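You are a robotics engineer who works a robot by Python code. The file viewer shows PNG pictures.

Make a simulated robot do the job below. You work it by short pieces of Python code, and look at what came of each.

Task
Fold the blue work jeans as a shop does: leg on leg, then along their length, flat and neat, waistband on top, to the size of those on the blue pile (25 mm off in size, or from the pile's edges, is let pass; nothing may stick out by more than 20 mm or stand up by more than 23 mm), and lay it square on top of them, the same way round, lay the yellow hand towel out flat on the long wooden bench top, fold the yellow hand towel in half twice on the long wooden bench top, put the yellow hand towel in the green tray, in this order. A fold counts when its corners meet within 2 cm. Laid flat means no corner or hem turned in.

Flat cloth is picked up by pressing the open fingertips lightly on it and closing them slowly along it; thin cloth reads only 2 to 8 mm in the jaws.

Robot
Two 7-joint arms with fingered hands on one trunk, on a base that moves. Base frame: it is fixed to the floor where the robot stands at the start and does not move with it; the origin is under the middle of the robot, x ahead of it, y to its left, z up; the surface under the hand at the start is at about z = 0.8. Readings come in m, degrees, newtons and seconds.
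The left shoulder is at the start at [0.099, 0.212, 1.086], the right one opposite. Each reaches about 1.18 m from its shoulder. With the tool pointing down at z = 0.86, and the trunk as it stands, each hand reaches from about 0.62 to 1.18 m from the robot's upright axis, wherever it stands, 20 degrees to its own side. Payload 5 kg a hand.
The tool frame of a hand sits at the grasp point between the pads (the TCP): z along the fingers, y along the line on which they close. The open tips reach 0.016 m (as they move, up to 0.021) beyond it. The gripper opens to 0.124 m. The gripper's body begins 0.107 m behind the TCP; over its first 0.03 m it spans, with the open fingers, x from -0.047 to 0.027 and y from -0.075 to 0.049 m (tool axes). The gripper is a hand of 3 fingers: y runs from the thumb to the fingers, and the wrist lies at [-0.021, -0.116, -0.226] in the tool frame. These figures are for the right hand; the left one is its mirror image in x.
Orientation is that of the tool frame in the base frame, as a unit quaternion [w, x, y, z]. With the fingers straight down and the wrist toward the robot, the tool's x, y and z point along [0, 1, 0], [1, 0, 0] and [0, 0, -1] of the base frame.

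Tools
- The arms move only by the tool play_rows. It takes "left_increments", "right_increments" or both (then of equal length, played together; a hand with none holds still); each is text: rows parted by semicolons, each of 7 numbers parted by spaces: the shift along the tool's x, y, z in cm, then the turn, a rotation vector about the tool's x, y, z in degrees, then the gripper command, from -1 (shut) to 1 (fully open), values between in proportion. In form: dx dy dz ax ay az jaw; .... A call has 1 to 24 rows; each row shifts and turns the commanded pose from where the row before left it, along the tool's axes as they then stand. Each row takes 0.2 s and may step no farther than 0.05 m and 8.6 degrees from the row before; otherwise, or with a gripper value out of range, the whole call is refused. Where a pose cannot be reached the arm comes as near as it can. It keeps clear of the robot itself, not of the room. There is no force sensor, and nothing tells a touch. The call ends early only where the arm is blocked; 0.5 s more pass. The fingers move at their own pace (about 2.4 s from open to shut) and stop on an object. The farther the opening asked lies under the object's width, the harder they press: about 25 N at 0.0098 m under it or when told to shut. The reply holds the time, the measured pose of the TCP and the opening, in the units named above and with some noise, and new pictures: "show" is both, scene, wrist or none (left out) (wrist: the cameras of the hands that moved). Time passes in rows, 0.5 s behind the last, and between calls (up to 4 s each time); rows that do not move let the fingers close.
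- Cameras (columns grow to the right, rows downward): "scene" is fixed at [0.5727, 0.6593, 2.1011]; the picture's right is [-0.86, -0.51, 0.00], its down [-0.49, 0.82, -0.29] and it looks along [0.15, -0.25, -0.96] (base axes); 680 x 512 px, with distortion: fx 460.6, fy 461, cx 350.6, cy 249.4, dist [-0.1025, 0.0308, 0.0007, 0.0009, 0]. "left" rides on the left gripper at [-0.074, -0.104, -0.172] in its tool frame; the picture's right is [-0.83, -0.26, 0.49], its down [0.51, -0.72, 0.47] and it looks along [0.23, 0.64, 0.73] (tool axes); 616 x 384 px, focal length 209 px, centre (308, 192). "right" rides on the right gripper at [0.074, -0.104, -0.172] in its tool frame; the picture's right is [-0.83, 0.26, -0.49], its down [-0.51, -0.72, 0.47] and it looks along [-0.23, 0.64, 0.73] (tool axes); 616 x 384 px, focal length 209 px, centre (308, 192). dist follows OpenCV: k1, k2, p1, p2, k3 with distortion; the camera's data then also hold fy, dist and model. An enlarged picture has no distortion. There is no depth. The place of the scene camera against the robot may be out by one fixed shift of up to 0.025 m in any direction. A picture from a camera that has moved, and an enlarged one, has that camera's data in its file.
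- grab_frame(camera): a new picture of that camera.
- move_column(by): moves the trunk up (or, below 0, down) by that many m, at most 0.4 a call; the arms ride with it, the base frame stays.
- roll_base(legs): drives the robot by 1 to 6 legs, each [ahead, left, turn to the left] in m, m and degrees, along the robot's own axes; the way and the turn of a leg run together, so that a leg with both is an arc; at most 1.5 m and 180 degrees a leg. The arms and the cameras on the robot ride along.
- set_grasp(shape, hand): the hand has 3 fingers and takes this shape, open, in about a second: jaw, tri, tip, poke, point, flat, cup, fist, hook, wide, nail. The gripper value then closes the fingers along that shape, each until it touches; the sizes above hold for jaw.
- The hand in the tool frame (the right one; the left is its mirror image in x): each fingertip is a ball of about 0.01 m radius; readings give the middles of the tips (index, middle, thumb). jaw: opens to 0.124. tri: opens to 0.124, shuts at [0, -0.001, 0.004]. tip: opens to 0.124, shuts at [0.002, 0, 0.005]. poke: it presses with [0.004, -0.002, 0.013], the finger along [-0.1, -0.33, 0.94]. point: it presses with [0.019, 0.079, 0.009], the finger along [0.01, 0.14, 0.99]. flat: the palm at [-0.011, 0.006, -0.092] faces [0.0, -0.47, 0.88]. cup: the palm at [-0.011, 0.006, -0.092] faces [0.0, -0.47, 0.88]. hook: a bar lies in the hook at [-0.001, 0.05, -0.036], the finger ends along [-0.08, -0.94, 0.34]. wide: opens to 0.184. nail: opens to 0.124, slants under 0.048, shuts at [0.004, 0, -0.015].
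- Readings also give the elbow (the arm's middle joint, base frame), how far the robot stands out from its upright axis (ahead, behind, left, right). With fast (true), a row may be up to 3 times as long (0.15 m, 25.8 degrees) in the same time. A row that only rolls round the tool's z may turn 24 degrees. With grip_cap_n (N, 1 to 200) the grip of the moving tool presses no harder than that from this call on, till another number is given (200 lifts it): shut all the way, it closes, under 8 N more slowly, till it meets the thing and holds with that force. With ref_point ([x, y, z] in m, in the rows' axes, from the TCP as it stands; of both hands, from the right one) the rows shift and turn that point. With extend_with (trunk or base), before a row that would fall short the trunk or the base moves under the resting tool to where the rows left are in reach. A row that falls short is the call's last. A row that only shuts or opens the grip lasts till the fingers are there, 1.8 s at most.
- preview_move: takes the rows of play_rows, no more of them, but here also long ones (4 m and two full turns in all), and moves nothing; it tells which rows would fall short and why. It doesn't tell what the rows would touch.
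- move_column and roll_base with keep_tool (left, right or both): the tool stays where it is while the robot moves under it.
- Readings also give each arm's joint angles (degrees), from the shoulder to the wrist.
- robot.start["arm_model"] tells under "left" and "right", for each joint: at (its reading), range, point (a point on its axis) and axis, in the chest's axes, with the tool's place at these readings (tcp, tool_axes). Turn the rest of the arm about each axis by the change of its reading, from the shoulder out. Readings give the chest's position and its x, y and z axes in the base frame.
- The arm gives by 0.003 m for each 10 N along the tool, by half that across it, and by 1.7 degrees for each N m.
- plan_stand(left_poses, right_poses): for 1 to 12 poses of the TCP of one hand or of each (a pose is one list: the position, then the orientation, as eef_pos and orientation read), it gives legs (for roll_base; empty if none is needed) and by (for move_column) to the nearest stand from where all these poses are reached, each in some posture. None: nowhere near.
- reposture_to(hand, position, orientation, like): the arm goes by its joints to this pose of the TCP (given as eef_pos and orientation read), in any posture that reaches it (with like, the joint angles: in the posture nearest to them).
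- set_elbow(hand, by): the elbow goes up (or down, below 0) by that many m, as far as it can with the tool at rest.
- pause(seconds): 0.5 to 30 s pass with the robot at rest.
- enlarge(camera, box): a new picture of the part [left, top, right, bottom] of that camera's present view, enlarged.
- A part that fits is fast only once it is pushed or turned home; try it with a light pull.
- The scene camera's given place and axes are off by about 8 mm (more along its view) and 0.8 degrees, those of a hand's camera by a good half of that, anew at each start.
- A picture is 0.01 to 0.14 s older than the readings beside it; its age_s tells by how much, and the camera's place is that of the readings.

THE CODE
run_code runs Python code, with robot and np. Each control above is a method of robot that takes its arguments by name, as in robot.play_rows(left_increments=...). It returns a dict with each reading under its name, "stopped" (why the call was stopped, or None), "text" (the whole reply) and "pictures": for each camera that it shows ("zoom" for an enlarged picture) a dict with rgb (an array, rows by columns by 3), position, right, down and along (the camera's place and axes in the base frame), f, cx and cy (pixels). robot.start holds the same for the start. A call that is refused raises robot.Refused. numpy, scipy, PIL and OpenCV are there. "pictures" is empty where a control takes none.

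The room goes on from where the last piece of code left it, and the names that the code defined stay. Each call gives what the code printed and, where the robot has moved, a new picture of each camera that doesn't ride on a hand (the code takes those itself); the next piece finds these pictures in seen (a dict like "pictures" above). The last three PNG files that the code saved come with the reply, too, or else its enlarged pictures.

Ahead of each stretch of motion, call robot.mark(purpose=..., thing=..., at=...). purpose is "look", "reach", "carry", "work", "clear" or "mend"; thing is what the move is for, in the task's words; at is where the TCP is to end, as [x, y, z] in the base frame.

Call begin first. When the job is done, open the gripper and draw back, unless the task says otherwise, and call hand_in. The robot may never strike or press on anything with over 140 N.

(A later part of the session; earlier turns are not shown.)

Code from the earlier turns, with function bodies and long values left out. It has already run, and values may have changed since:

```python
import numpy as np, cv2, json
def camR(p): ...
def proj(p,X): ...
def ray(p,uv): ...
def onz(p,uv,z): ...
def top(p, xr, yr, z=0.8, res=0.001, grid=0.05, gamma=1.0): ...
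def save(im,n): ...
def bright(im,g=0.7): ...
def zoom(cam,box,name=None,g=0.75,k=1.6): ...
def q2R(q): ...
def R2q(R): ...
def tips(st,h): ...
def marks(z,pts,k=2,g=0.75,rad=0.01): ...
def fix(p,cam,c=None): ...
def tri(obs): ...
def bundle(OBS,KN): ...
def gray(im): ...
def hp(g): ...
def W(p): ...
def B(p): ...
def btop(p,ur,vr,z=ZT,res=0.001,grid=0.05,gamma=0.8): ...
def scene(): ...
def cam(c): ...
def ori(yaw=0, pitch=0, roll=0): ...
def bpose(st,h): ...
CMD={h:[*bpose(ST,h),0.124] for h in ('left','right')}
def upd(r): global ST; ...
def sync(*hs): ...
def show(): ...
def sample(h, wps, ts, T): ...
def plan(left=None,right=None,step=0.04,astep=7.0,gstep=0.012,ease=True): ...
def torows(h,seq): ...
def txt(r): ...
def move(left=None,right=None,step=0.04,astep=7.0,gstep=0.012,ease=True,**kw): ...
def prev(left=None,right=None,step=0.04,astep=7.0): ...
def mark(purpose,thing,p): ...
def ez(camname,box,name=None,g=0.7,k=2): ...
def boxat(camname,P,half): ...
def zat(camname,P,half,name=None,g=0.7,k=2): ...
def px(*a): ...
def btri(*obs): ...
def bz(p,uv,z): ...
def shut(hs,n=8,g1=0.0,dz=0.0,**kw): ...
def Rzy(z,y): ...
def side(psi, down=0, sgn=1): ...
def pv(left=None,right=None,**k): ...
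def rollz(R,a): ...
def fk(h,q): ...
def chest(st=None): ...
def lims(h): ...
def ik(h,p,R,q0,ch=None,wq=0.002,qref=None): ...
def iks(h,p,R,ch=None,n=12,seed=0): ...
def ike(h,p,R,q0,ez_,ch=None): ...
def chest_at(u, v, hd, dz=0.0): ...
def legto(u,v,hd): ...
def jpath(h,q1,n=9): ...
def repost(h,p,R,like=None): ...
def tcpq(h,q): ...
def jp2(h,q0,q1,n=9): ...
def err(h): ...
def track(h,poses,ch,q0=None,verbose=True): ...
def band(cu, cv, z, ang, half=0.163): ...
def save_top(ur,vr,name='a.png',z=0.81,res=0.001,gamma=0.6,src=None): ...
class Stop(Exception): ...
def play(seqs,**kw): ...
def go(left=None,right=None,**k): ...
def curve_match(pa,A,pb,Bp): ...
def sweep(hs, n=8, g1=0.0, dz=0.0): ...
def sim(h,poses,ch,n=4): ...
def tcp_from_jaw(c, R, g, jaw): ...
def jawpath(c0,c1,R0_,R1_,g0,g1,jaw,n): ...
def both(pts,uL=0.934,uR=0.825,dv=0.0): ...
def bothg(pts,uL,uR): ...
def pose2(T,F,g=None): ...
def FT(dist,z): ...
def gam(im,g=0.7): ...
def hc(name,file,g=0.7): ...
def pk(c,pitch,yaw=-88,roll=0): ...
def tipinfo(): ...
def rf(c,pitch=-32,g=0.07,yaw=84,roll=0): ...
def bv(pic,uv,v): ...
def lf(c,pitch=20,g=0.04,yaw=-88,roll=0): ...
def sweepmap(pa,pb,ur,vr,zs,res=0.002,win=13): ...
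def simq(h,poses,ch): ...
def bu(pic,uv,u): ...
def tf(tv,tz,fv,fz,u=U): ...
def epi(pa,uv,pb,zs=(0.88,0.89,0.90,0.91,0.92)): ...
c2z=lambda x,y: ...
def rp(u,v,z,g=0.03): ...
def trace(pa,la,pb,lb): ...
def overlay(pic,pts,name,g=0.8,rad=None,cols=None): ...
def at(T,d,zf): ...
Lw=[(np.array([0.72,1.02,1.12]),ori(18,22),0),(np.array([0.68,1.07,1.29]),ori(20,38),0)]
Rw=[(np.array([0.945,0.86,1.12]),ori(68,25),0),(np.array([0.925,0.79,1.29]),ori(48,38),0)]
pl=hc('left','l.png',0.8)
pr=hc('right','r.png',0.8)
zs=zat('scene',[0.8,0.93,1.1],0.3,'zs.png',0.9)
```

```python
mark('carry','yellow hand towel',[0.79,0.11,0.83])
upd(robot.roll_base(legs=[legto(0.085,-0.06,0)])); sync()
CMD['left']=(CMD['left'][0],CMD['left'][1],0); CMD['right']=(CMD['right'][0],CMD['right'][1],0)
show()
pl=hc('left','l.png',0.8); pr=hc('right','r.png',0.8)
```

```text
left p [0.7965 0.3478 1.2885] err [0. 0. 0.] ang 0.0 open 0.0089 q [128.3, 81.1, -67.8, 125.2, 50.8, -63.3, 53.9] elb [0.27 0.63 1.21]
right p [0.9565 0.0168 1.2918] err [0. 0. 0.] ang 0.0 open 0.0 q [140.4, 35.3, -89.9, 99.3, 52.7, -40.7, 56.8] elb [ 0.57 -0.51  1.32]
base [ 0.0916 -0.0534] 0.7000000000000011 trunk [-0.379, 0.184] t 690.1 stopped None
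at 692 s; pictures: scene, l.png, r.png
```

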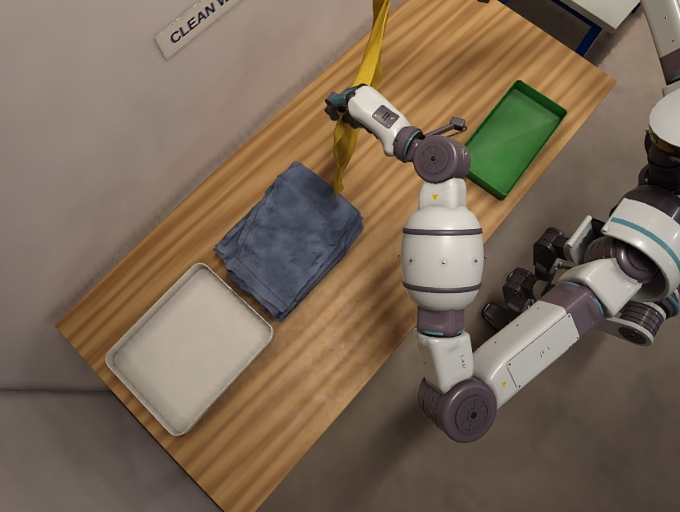

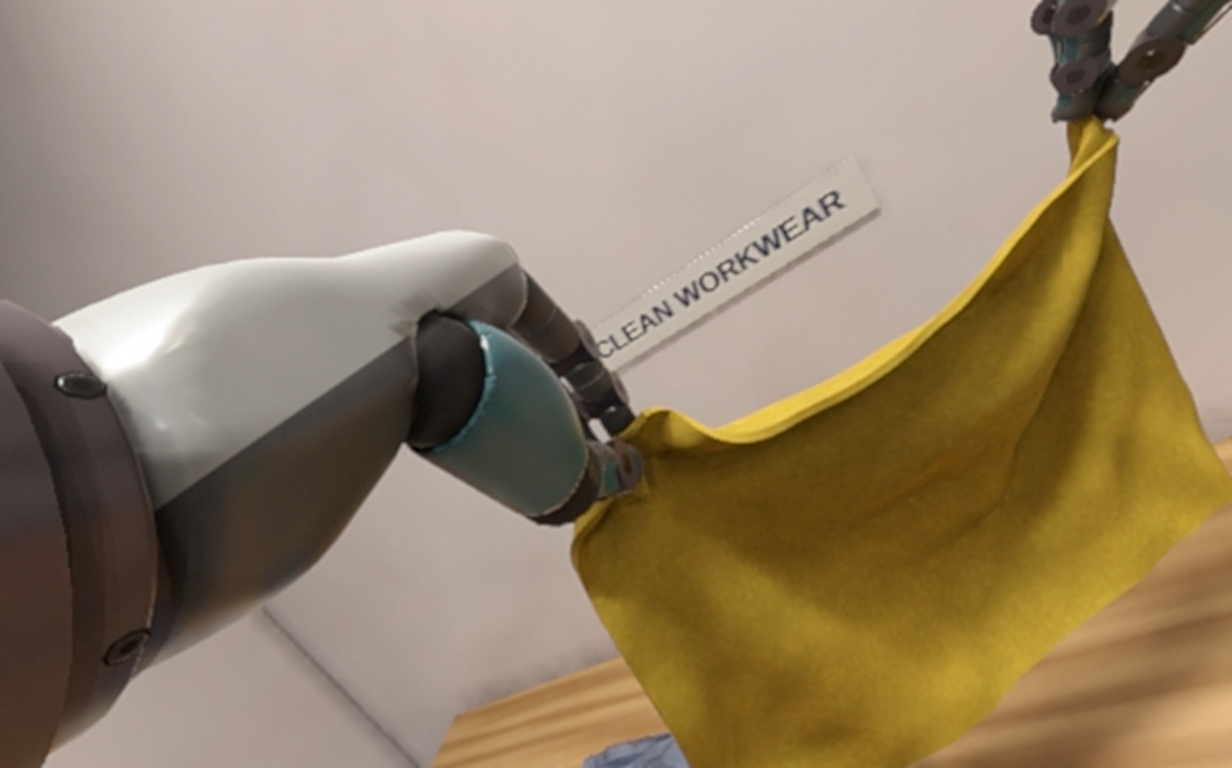

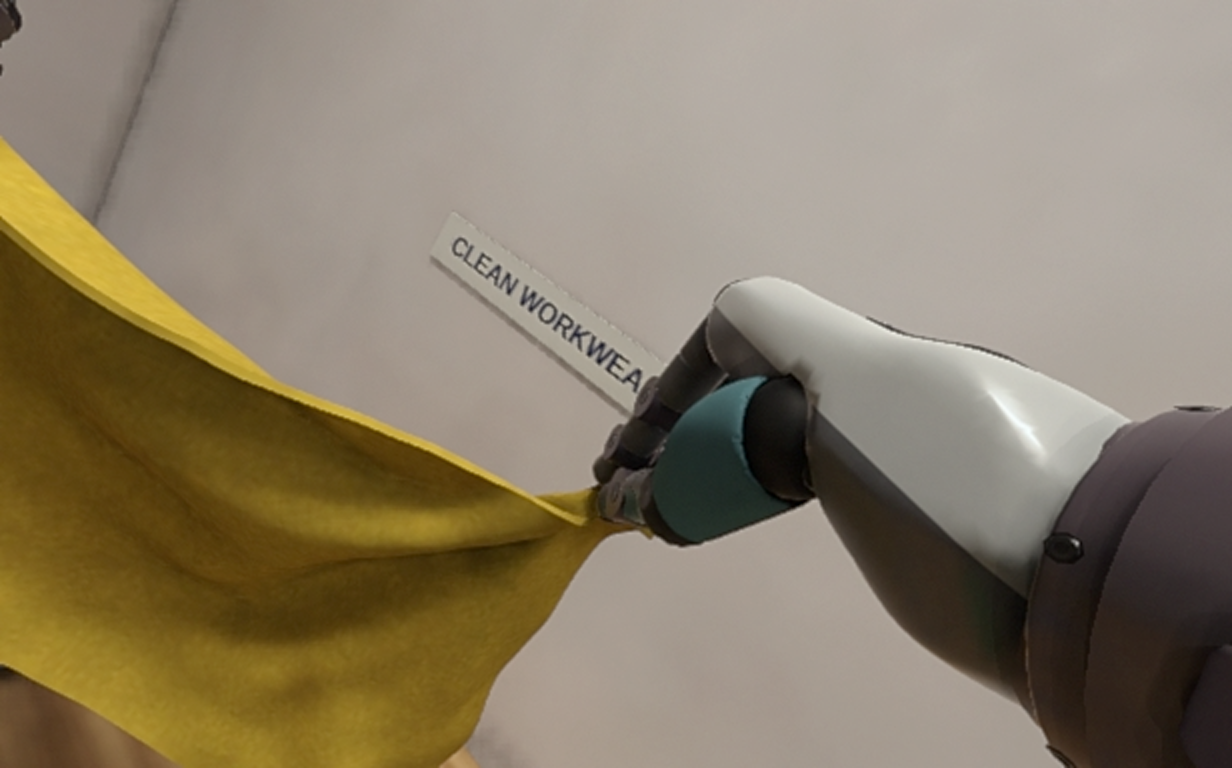

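```python
vc=-0.06
def pair(u,z,sp,yl,yr,pt,g=0): return (np.array([u,vc+sp/2,z]),ori(yl,pt),g),(np.array([u,vc-sp/2,z]),ori(yr,pt),g)
way=[pair(1.09,1.17,0.372,-25,8,32),pair(1.05,1.08,0.374,-28,8,28),pair(0.96,0.965,0.376,-32,6,22),pair(0.87,0.89,0.377,-36,5,15),pair(0.79,0.858,0.378,-40,5,8),pair(0.76,0.852,0.378,-42,5,0),pair(0.77,0.828,0.378,-42,5,-3)]
Lw=[w[0] for w in way]; Rw=[w[1] for w in way]
print(simq('left',[(p,R) for p,R,g in Lw],chest())[0]); print(simq('right',[(p,R) for p,R,g in Rw],chest())[0])
sc=scene()
for P in [(1.04,-0.285,0.8),(0.745,-0.285,0.8),(1.04,0.165,0.8)]: print(proj(sc,W(P)))
```

```text
l [1.09 0.13 1.17] [129.  44. -88.  81.  73. -31.  23.] e 0.000 m 41 elb [0.53 0.47 1.23] wr [0.9  0.24 1.3 ]
   l [1.05 0.13 1.08] [130.  48. -99.  88.  73. -25.  26.] e 0.000 m 39 elb [0.51 0.49 1.23] wr [0.88 0.24 1.22]
   l [0.96 0.13 0.96] [ 133.   53. -112.  100.   63.  -20.   37.] e 0.000 m 34 elb [0.48 0.52 1.23] wr [0.81 0.25 1.13]
   l [0.87 0.13 0.89] [ 134.   56. -121.  109.   58.  -21.   40.] e 0.000 m 26 elb [0.45 0.54 1.23] wr [0.74 0.25 1.08]
   l [0.79 0.13 0.86] [ 136.   59. -124.  117.   61.  -26.   35.] e 0.000 m 22 elb [0.43 0.56 1.23] wr [0.69 0.24 1.07]
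   l [0.76 0.13 0.85] [ 135.   58. -122.  118.   71.  -35.   27.] e 0.000 m 25 elb [0.44 0.55 1.23] wr [0.69 0.22 1.08]
   l [0.77 0.13 0.83] [ 134.   55. -123.  115.   72.  -35.   26.] e 0.000 m 23 elb [0.46 0.54 1.23] wr [0.71 0.21 1.06]

   r [ 1.09 -0.25  1.17] [129.  45. -88.  88.  45. -46.  54.] e 0.000 m 41 elb [ 0.54 -0.57  1.23] wr [ 0.88 -0.3   1.3 ]
   r [ 1.05 -0.25  1.08] [130.  48. -98.  95.  41. -44.  64.] e 0.000 m 39 elb [ 0.52 -0.6   1.23] wr [ 0.85 -0.3   1.22]
   r [ 0.96 -0.25  0.96] [ 132.   52. -111.  108.   32.  -48.   80.] e 0.000 m 35 elb [ 0.49 -0.62  1.23] wr [ 0.77 -0.29  1.13]
   r [ 0.87 -0.25  0.89] [ 134.   54. -120.  118.   30.  -52.   88.] e 0.000 m 26 elb [ 0.48 -0.63  1.23] wr [ 0.7  -0.28  1.08]
   r [ 0.79 -0.25  0.86] [ 135.   57. -124.  125.   34.  -56.   88.] e 0.000 m 18 elb [ 0.46 -0.65  1.23] wr [ 0.65 -0.28  1.07]
   r [ 0.76 -0.25  0.85] [ 135.   57. -122.  126.   45.  -58.   81.] e 0.000 m 18 elb [ 0.46 -0.65  1.23] wr [ 0.65 -0.28  1.08]
   r [ 0.77 -0.25  0.83] [ 134.   55. -123.  122.   48.  -55.   80.] e 0.000 m 22 elb [ 0.47 -0.64  1.23] wr [ 0.67 -0.28  1.06]

[413.6971  40.5823]
[481.2603  87.9935]
[326.5703 121.9454]
at 693 s; pictures: none, as the robot has not moved
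```

```python
mark('work','yellow hand towel',[0.77,0.13,0.83])
L0=(np.array([0.97,0.225,1.26]),ori(-10,35),0); R0_=(np.array([1.04,-0.135,1.26]),ori(20,35),0)
go(left=[L0]+Lw[:6],right=[R0_]+Rw[:6],step=0.025); show()
pl=hc('left','l.png',0.8); pr=hc('right','r.png',0.8)
zs=zat('scene',[0.89,-0.06,0.82],0.25,'zs.png',0.9)
```

```text
left p [0.7606 0.1301 0.8527] err [0.6 1.1 0.7] ang 0.3 open 0.0062 q [107.2, 62.3, -86.7, 118.6, 68.7, -49.2, 18.5] elb [0.41 0.57 1.12]
right p [ 0.7603 -0.2494  0.8497] err [ 0.3 -0.4 -2.3] ang 0.3 open 0.0 q [120.1, 60.9, -103.5, 126.0, 44.7, -64.1, 73.9] elb [ 0.44 -0.66  1.17]
base [ 0.0916 -0.0535] 0.7000000000000011 trunk [-0.374, 0.19] t 701.6 stopped None
at 702 s; pictures: scene, l.png, r.png, zs.png
```

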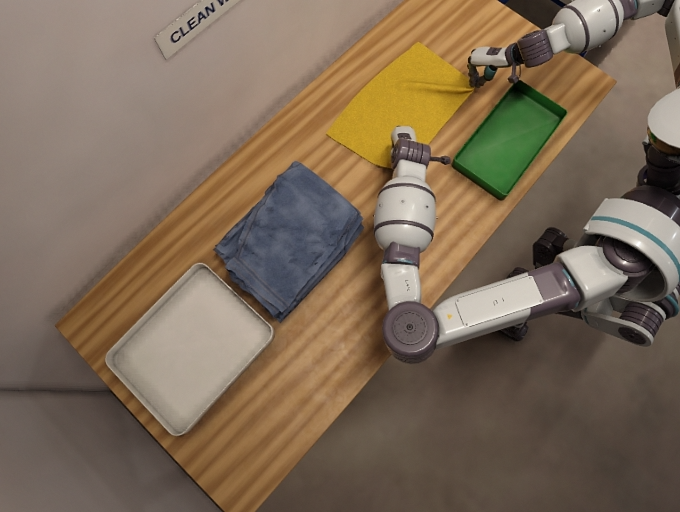

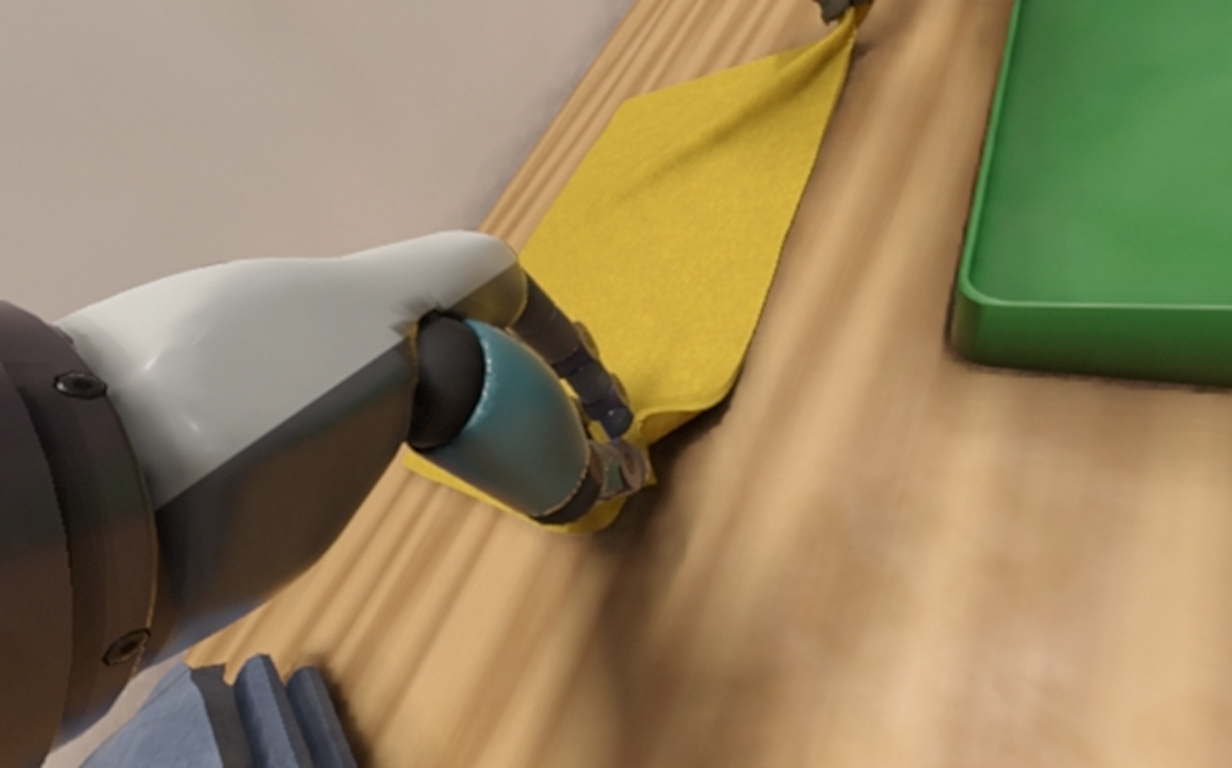

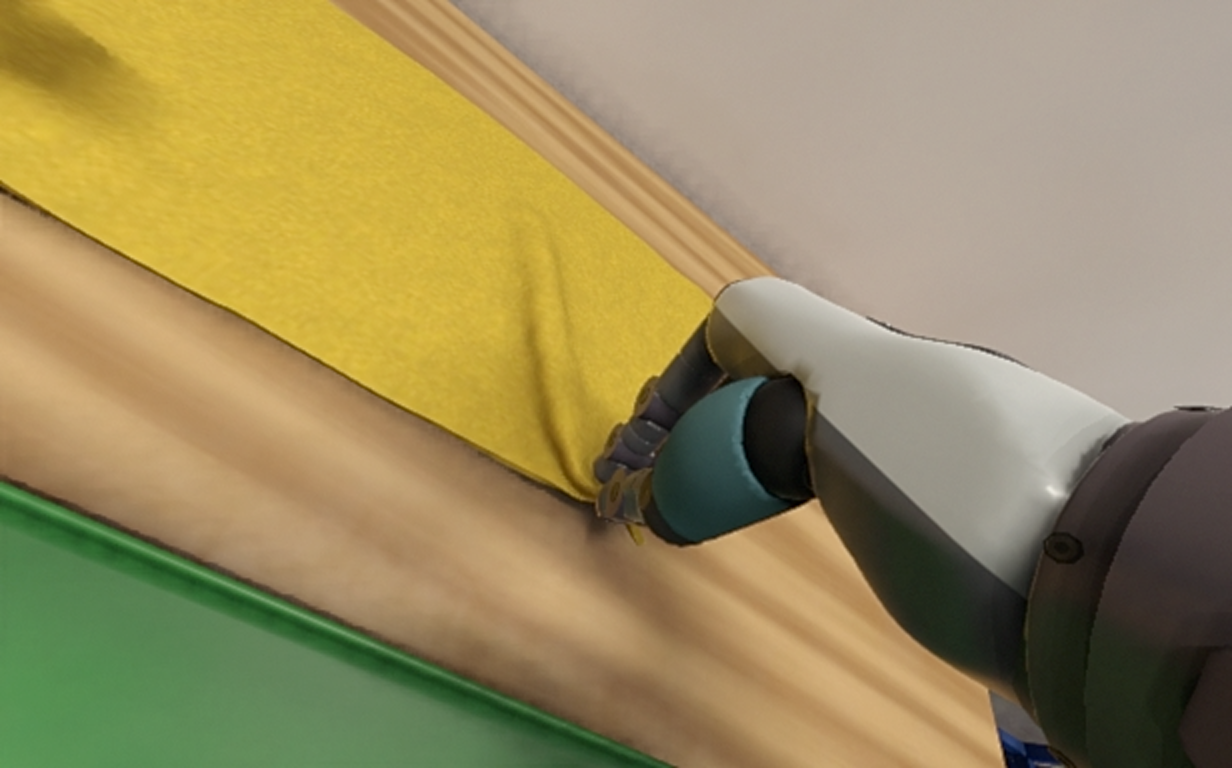

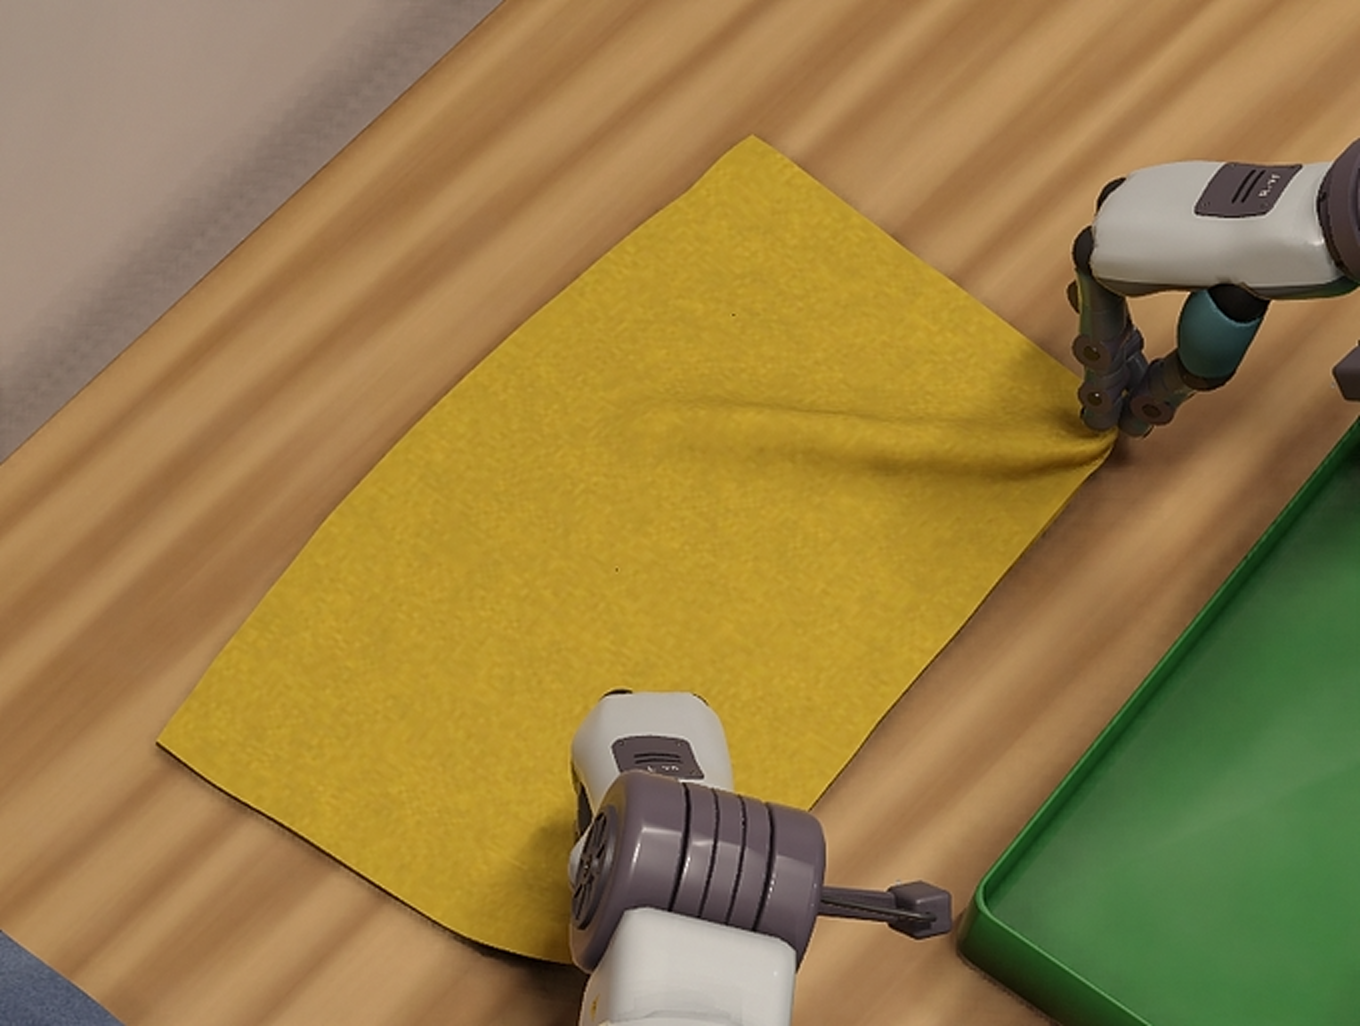

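```python
za=zat('left',[0.76,0.13,0.83],0.06,'za.png',0.8)
zb=zat('right',[0.76,-0.25,0.83],0.06,'zb.png',0.8)
zc=zat('left',[0.76,-0.25,0.83],0.06,'zc.png',0.8)
```

```text
at 702 s; pictures: za.png, zb.png, zc.png
```

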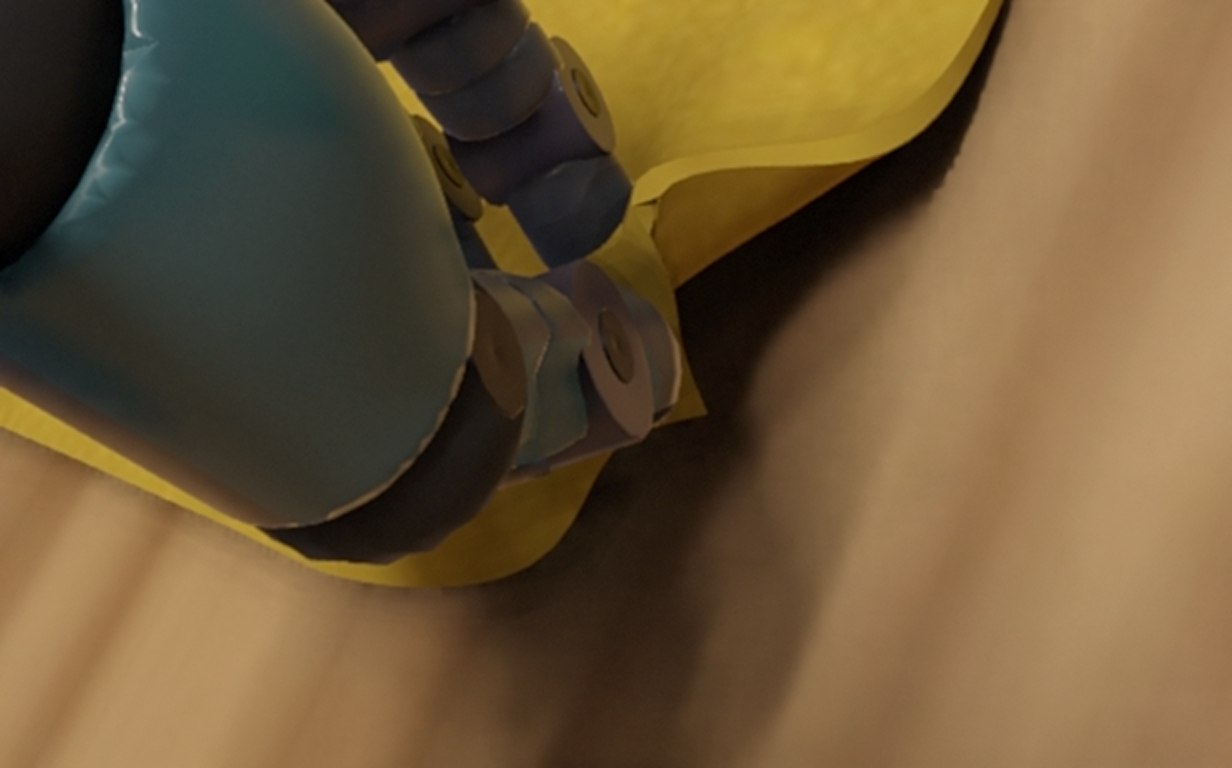

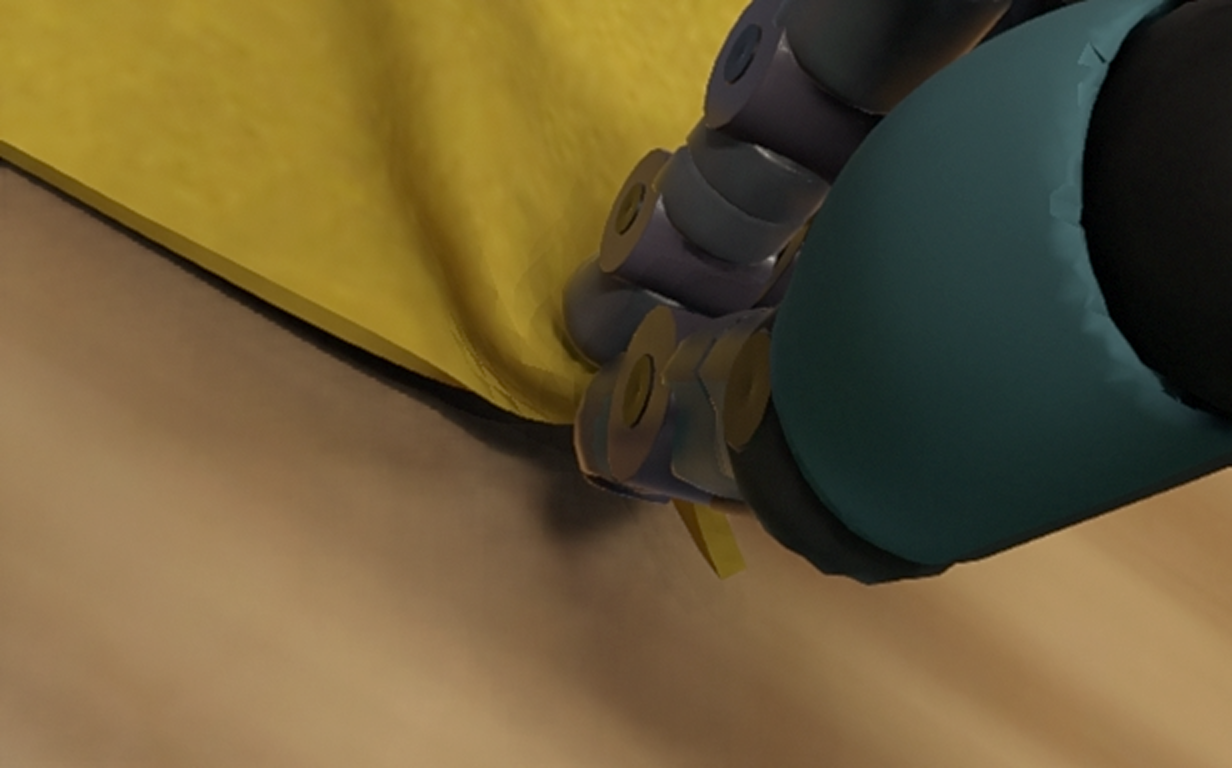

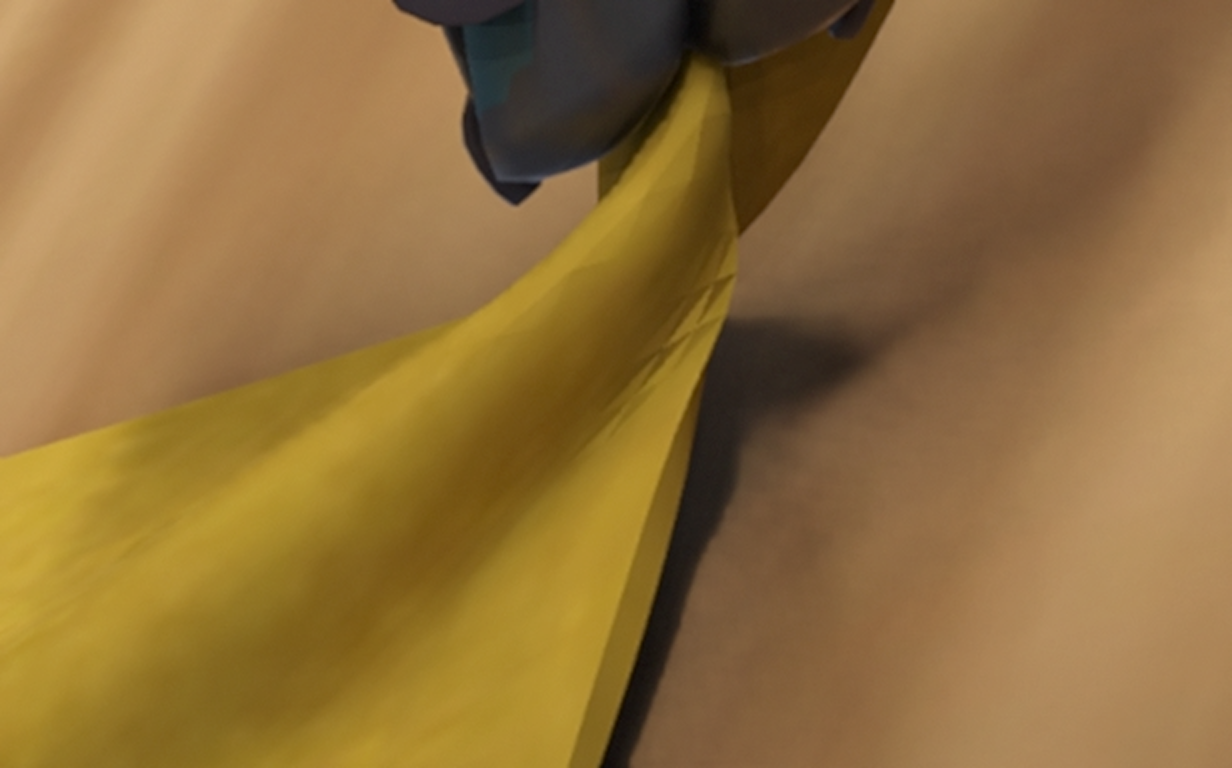

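```python
pL,RL,_=CMD['left']; pR,RR,_=CMD['right']
L1=np.array([0.757,0.134,0.824]); R1=np.array([0.750,-0.256,0.825])
go(left=[(L1,RL,0)],right=[(R1,RR,0)],step=0.01)
sweep({'left':1,'right':1},n=4,g1=0.035,dz=0.003)
mark('clear','yellow hand towel',[0.93,0.14,0.96])
pL,RL,g=CMD['left']; pR,RR,g=CMD['right']
go(left=[(pL+[0,0,0.04],RL,0.04),(np.array([0.92,0.145,0.96]),ori(-10,10),0.045)],right=[(pR+[0,0,0.04],RR,0.04),(np.array([0.92,-0.26,0.96]),ori(-5,10),0.045)]); show()
pl=hc('left','l.png',0.8); pr=hc('right','r.png',0.8)
zs=zat('scene',[0.89,-0.06,0.82],0.27,'zs.png',0.9)
```

```text
left p [0.9191 0.1449 0.959 ] err [-0.9 -0.1 -1. ] ang 0.3 open 0.0435 q [112.8, 53.3, -81.1, 107.5, 50.9, -60.1, 51.3] elb [0.48 0.53 1.14]
right p [ 0.9201 -0.2608  0.961 ] err [ 0.1 -0.8  1. ] ang 0.3 open 0.0432 q [127.0, 52.4, -98.9, 109.4, 46.7, -66.4, 74.1] elb [ 0.5  -0.62  1.2 ]
base [ 0.0916 -0.0534] 0.7000000000000011 trunk [-0.374, 0.19] t 707.7 stopped None
at 708 s; pictures: scene, l.png, r.png, zs.png
```

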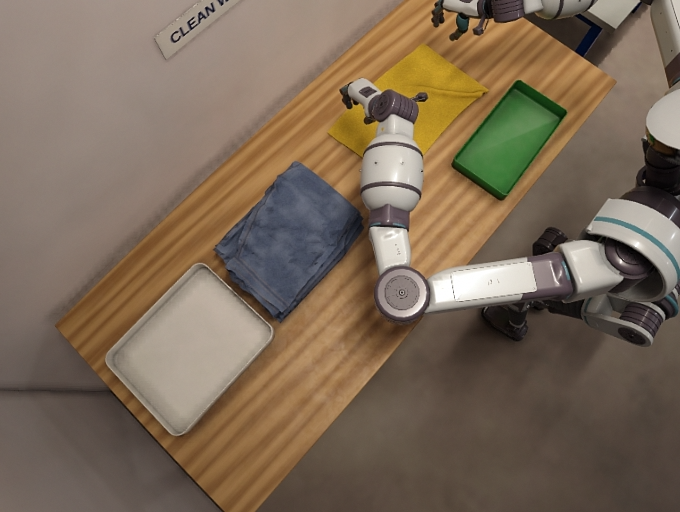

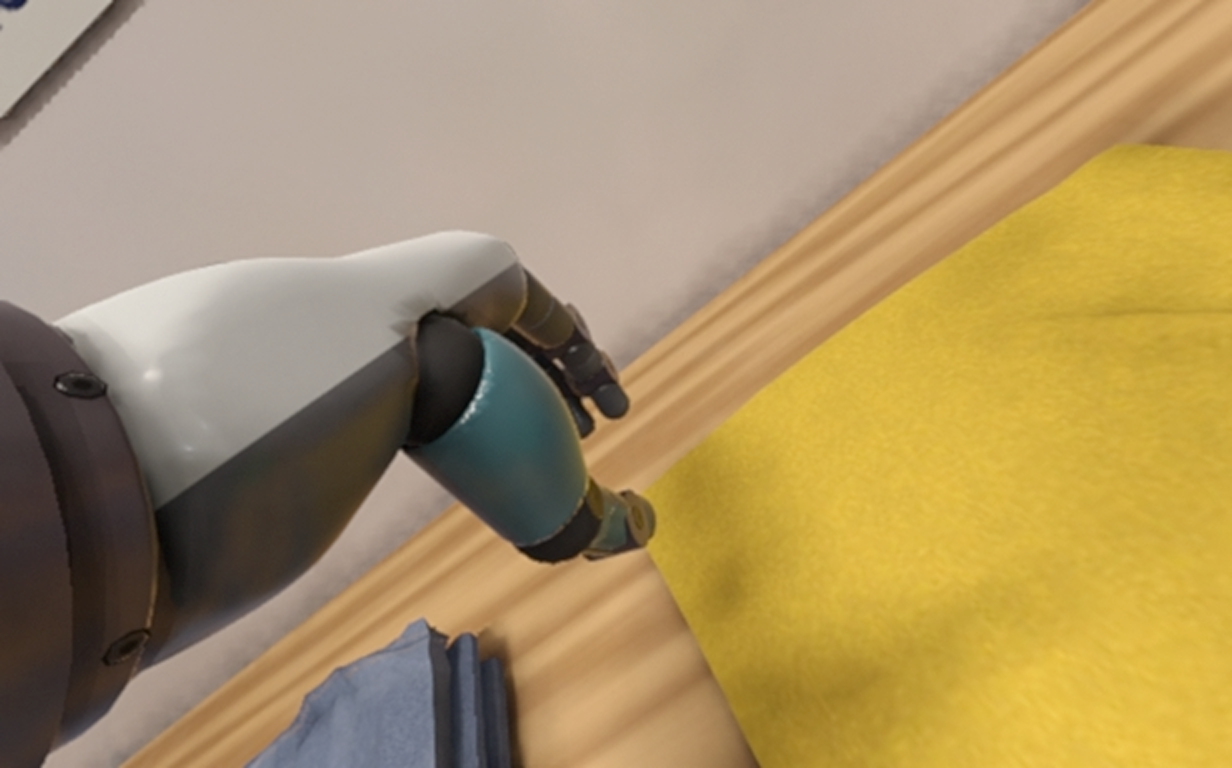

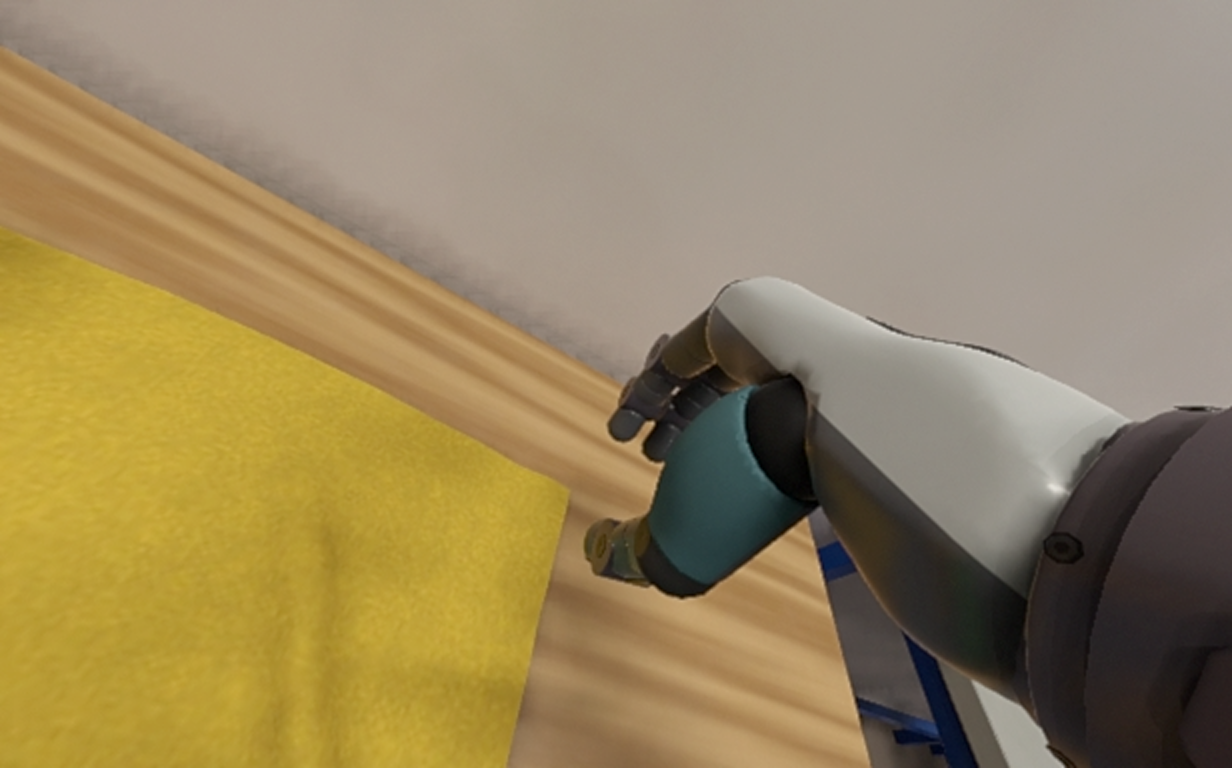

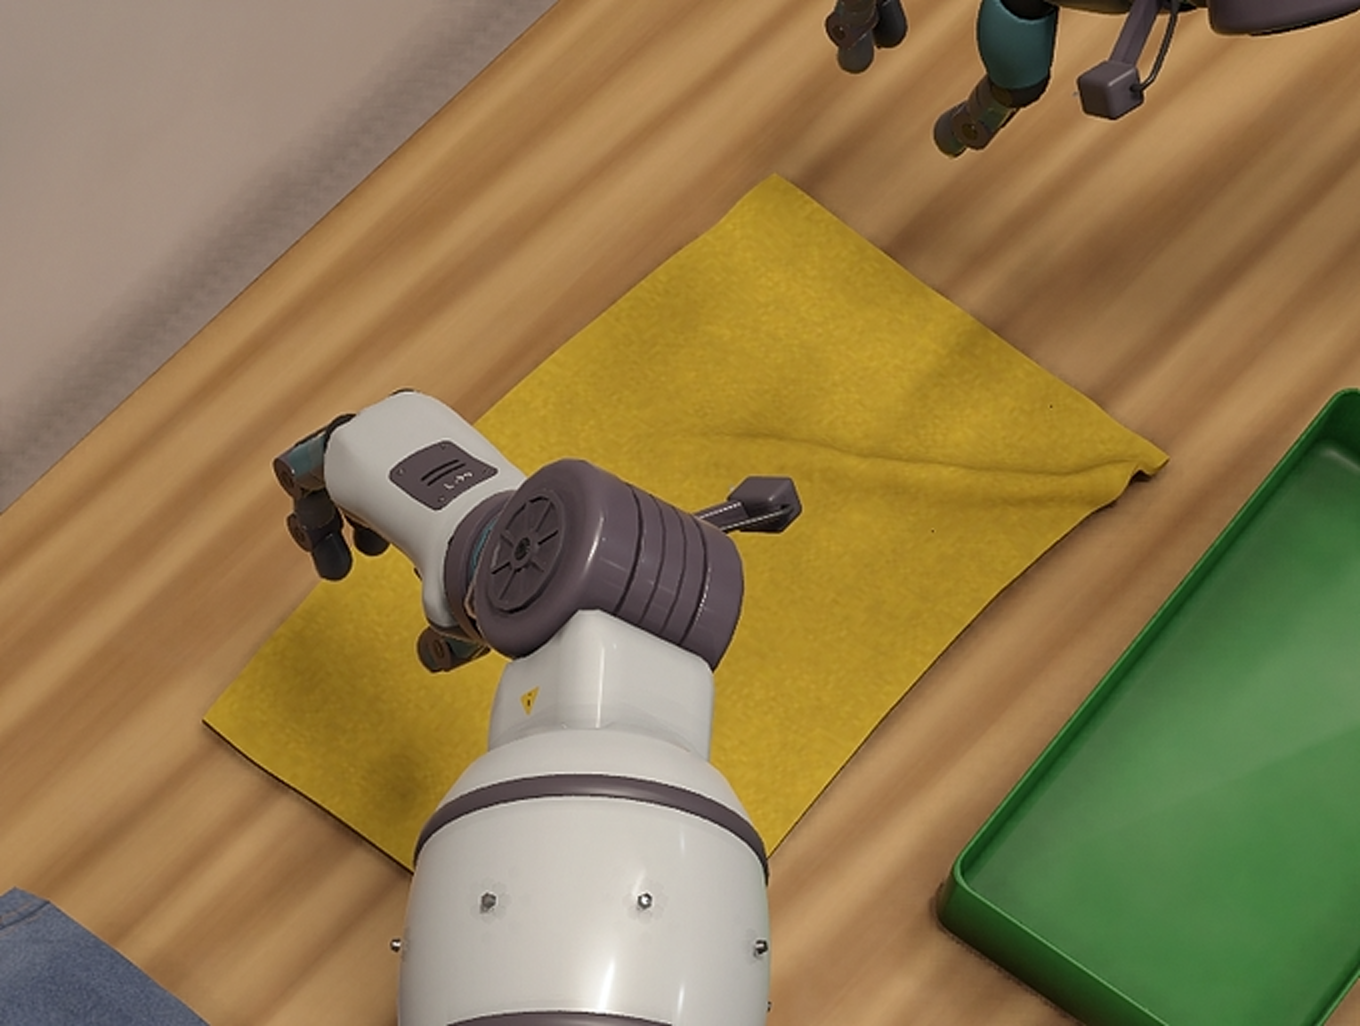

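```python
save(btop(zs,(0.65,1.1),(-0.35,0.25),z=0.805,res=0.0005,gamma=0.9),'top.png')
for n,p in (('l',pl),('r',pr)):
    for P in [(0.72,0.17,0.805),(0.72,-0.29,0.805)]: print(n,P,proj(p,W(P)))
zc=zat('scene',[0.76,-0.24,0.81],0.07,'zc.png',0.9)
for q in [(203,720),(776,173),(1168,461)]: print(bz(zs,q,0.805).round(4))
```

```text
l (0.72, 0.17, 0.805) [480.0488 545.0765]
l (0.72, -0.29, 0.805) [1267.961   122.4463]
r (0.72, 0.17, 0.805) [-2660.2708   691.4378]
r (0.72, -0.29, 0.805) [218.6147 544.7255]
[1.0097 0.1943 0.805 ]
[ 1.0065 -0.2951  0.805 ]
[ 0.7186 -0.2896  0.805 ]
at 708 s; pictures: top.png, zc.png
```

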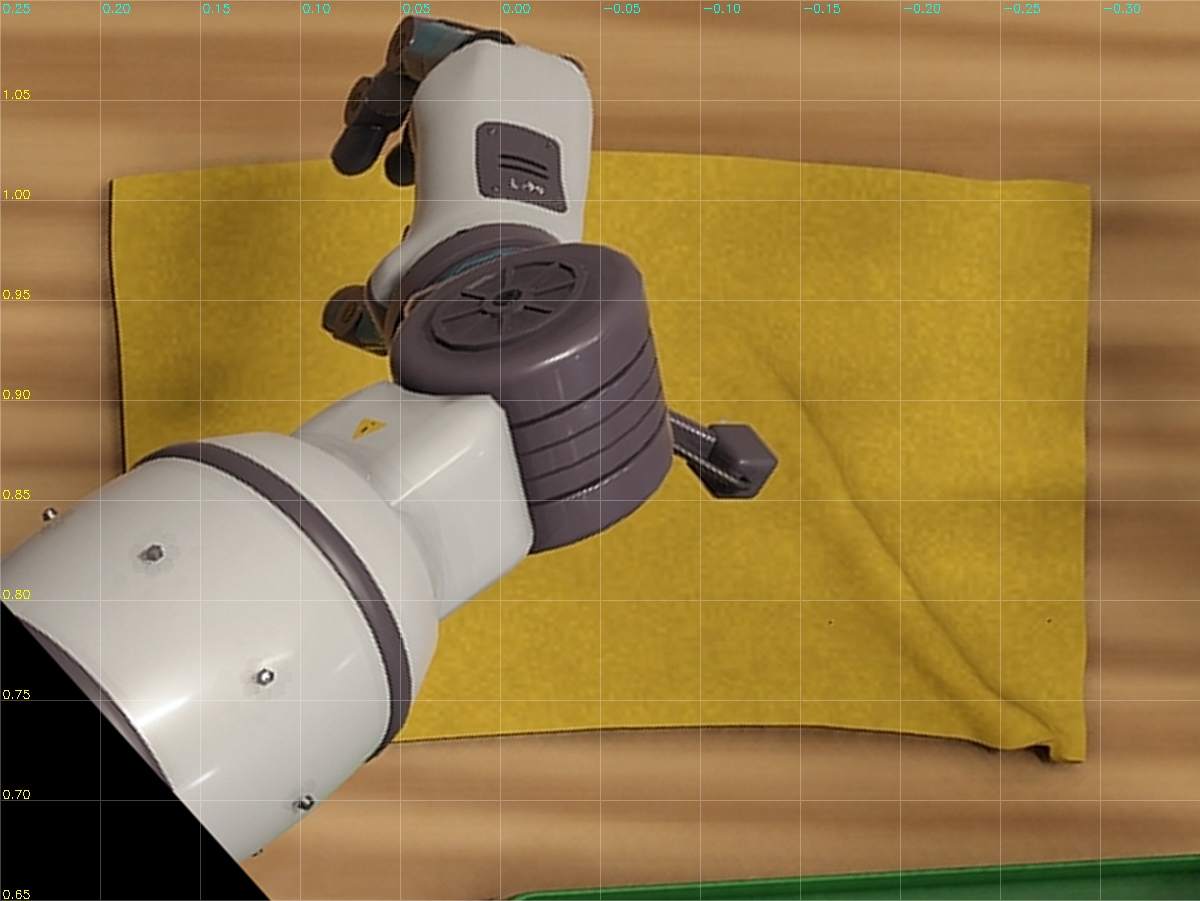

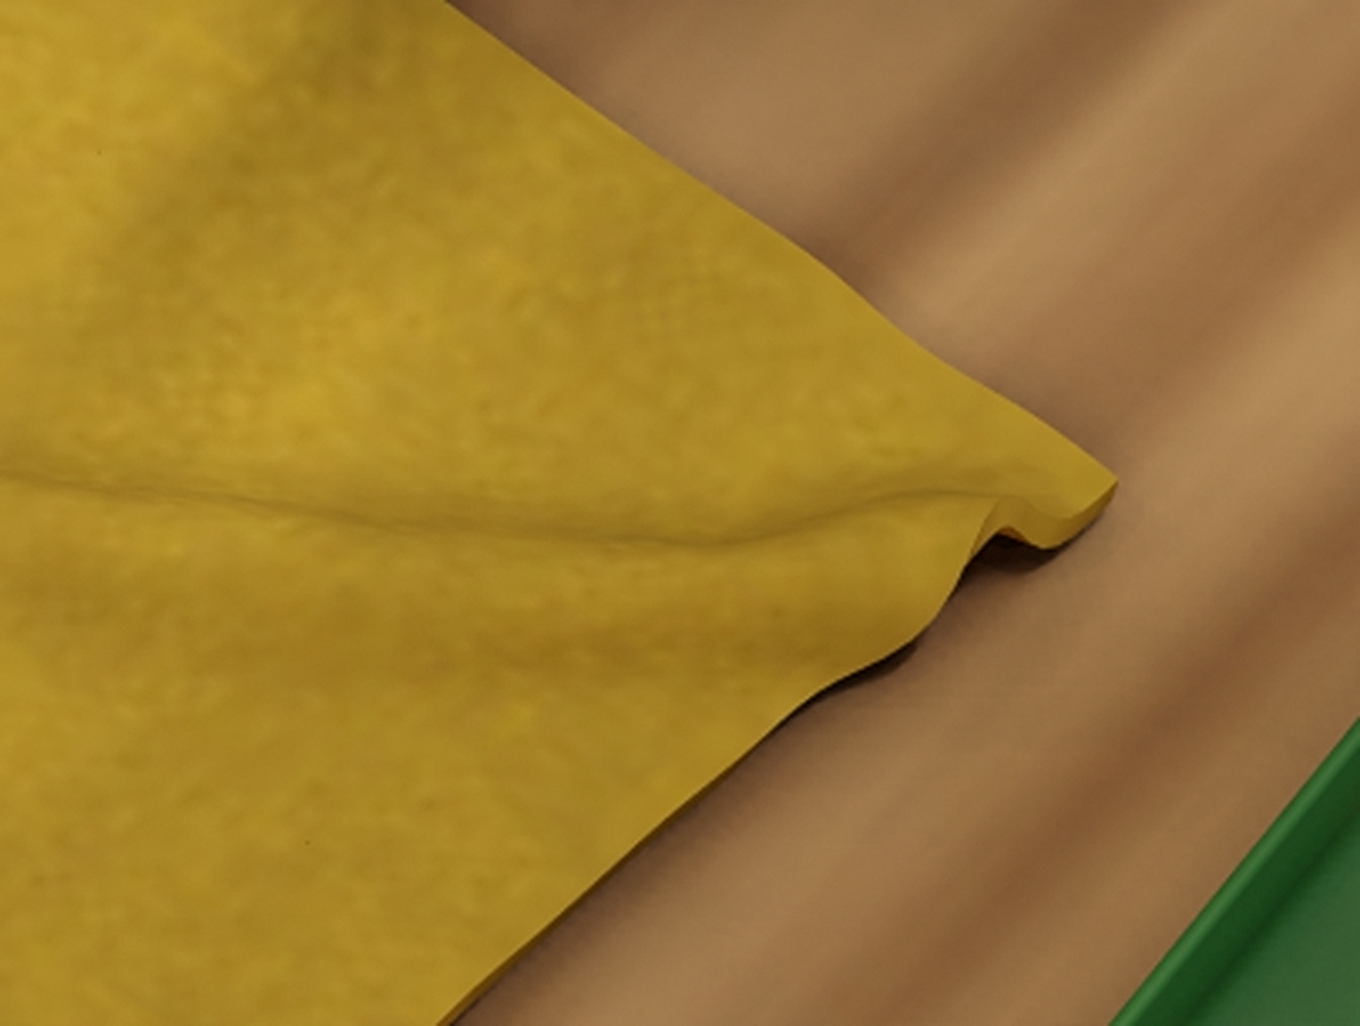

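```python
def campred(h,p,R):
    s=1 if h=='right' else -1
    pos=p+R@np.array([0.074*s,-0.104,-0.172])
    r=np.array([-0.83,0.26,-0.49]) if h=='right' else np.array([-0.83,-0.26,0.49])
    d=np.array([-0.51*s,-0.72,0.47]); a=np.array([-0.23*s,0.64,0.73])
    def f(P):
        x=np.array(P)-pos; z=x@(R@a); return np.round([308+209*(x@(R@r))/z,192+209*(x@(R@d))/z])
    return pos,f
for y in (40,55,70,80):
    p=np.array([0.742,-0.268,0.85]); R=ori(y,12); pos,f=campred('right',p,R)
    print(y,pos.round(3),f((0.72,0.18,0.805)),f((0.75,0.1,0.805)),simq('right',[(p,R)],chest())[0].strip())
```

```text
40 [ 0.589 -0.3    0.997] [150.  34.] [185.  66.] r [ 0.74 -0.27  0.85] [ 143.   68. -134.  125.   50.  -21.   41.] e 0.000 m 13 elb [ 0.37 -0.7   1.23] wr [ 0.63 -0.39  1.05]
55 [ 0.603 -0.338  0.997] [217.  59.] [238.  85.] r [ 0.74 -0.27  0.85] [ 142.   68. -133.  119.   99.  -18.  -16.] e 0.000 m 14 elb [ 0.38 -0.7   1.23] wr [ 0.67 -0.41  1.05]
70 [ 0.625 -0.372  0.997] [267.  83.] [280. 104.] r [ 0.74 -0.27  0.85] [ 140.   66. -130.  113.  133.  -27.  -59.] e 0.000 m 16 elb [ 0.4  -0.69  1.23] wr [ 0.71 -0.43  1.05]
80 [ 0.645 -0.391  0.997] [294.  99.] [304. 118.] r [ 0.74 -0.27  0.85] [ 139.   63. -129.  108.  143.  -35.  -73.] e 0.000 m 18 elb [ 0.42 -0.68  1.23] wr [ 0.74 -0.43  1.05]
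at 708 s; pictures: none, as the robot has not moved
```

```python
Rs=ori(40,15); g=0.02
Ps=tcp_from_jaw([0.740,-0.281,0.8135],Rs,g,'t')
mark('work','yellow hand towel',Ps)
go(right=[(Ps+[0.01,0,0.06],Rs,g),(Ps+[0,0,0.03],Rs,g)]); show()
pr=hc('right','r.png',0.8)
zb=zat('right',[0.74,0.15,0.81],0.1,'zb.png',0.8)
```

```text
left p [0.9202 0.1459 0.9579] err [ 0.2  0.9 -2.1] ang 0.3 open 0.0435 q [112.0, 53.2, -81.5, 107.2, 50.3, -59.5, 51.5] elb [0.48 0.52 1.14]
right p [ 0.7548 -0.269   0.8482] err [ 0.6  0.  -3.4] ang 0.1 open 0.0224 q [117.3, 72.7, -106.2, 122.8, 53.9, -24.7, 29.8] elb [ 0.35 -0.71  1.16]
base [ 0.0917 -0.0535] 0.7000000000000011 trunk [-0.374, 0.19] t 709.9 stopped None
at 710 s; pictures: scene, r.png, zb.png
```

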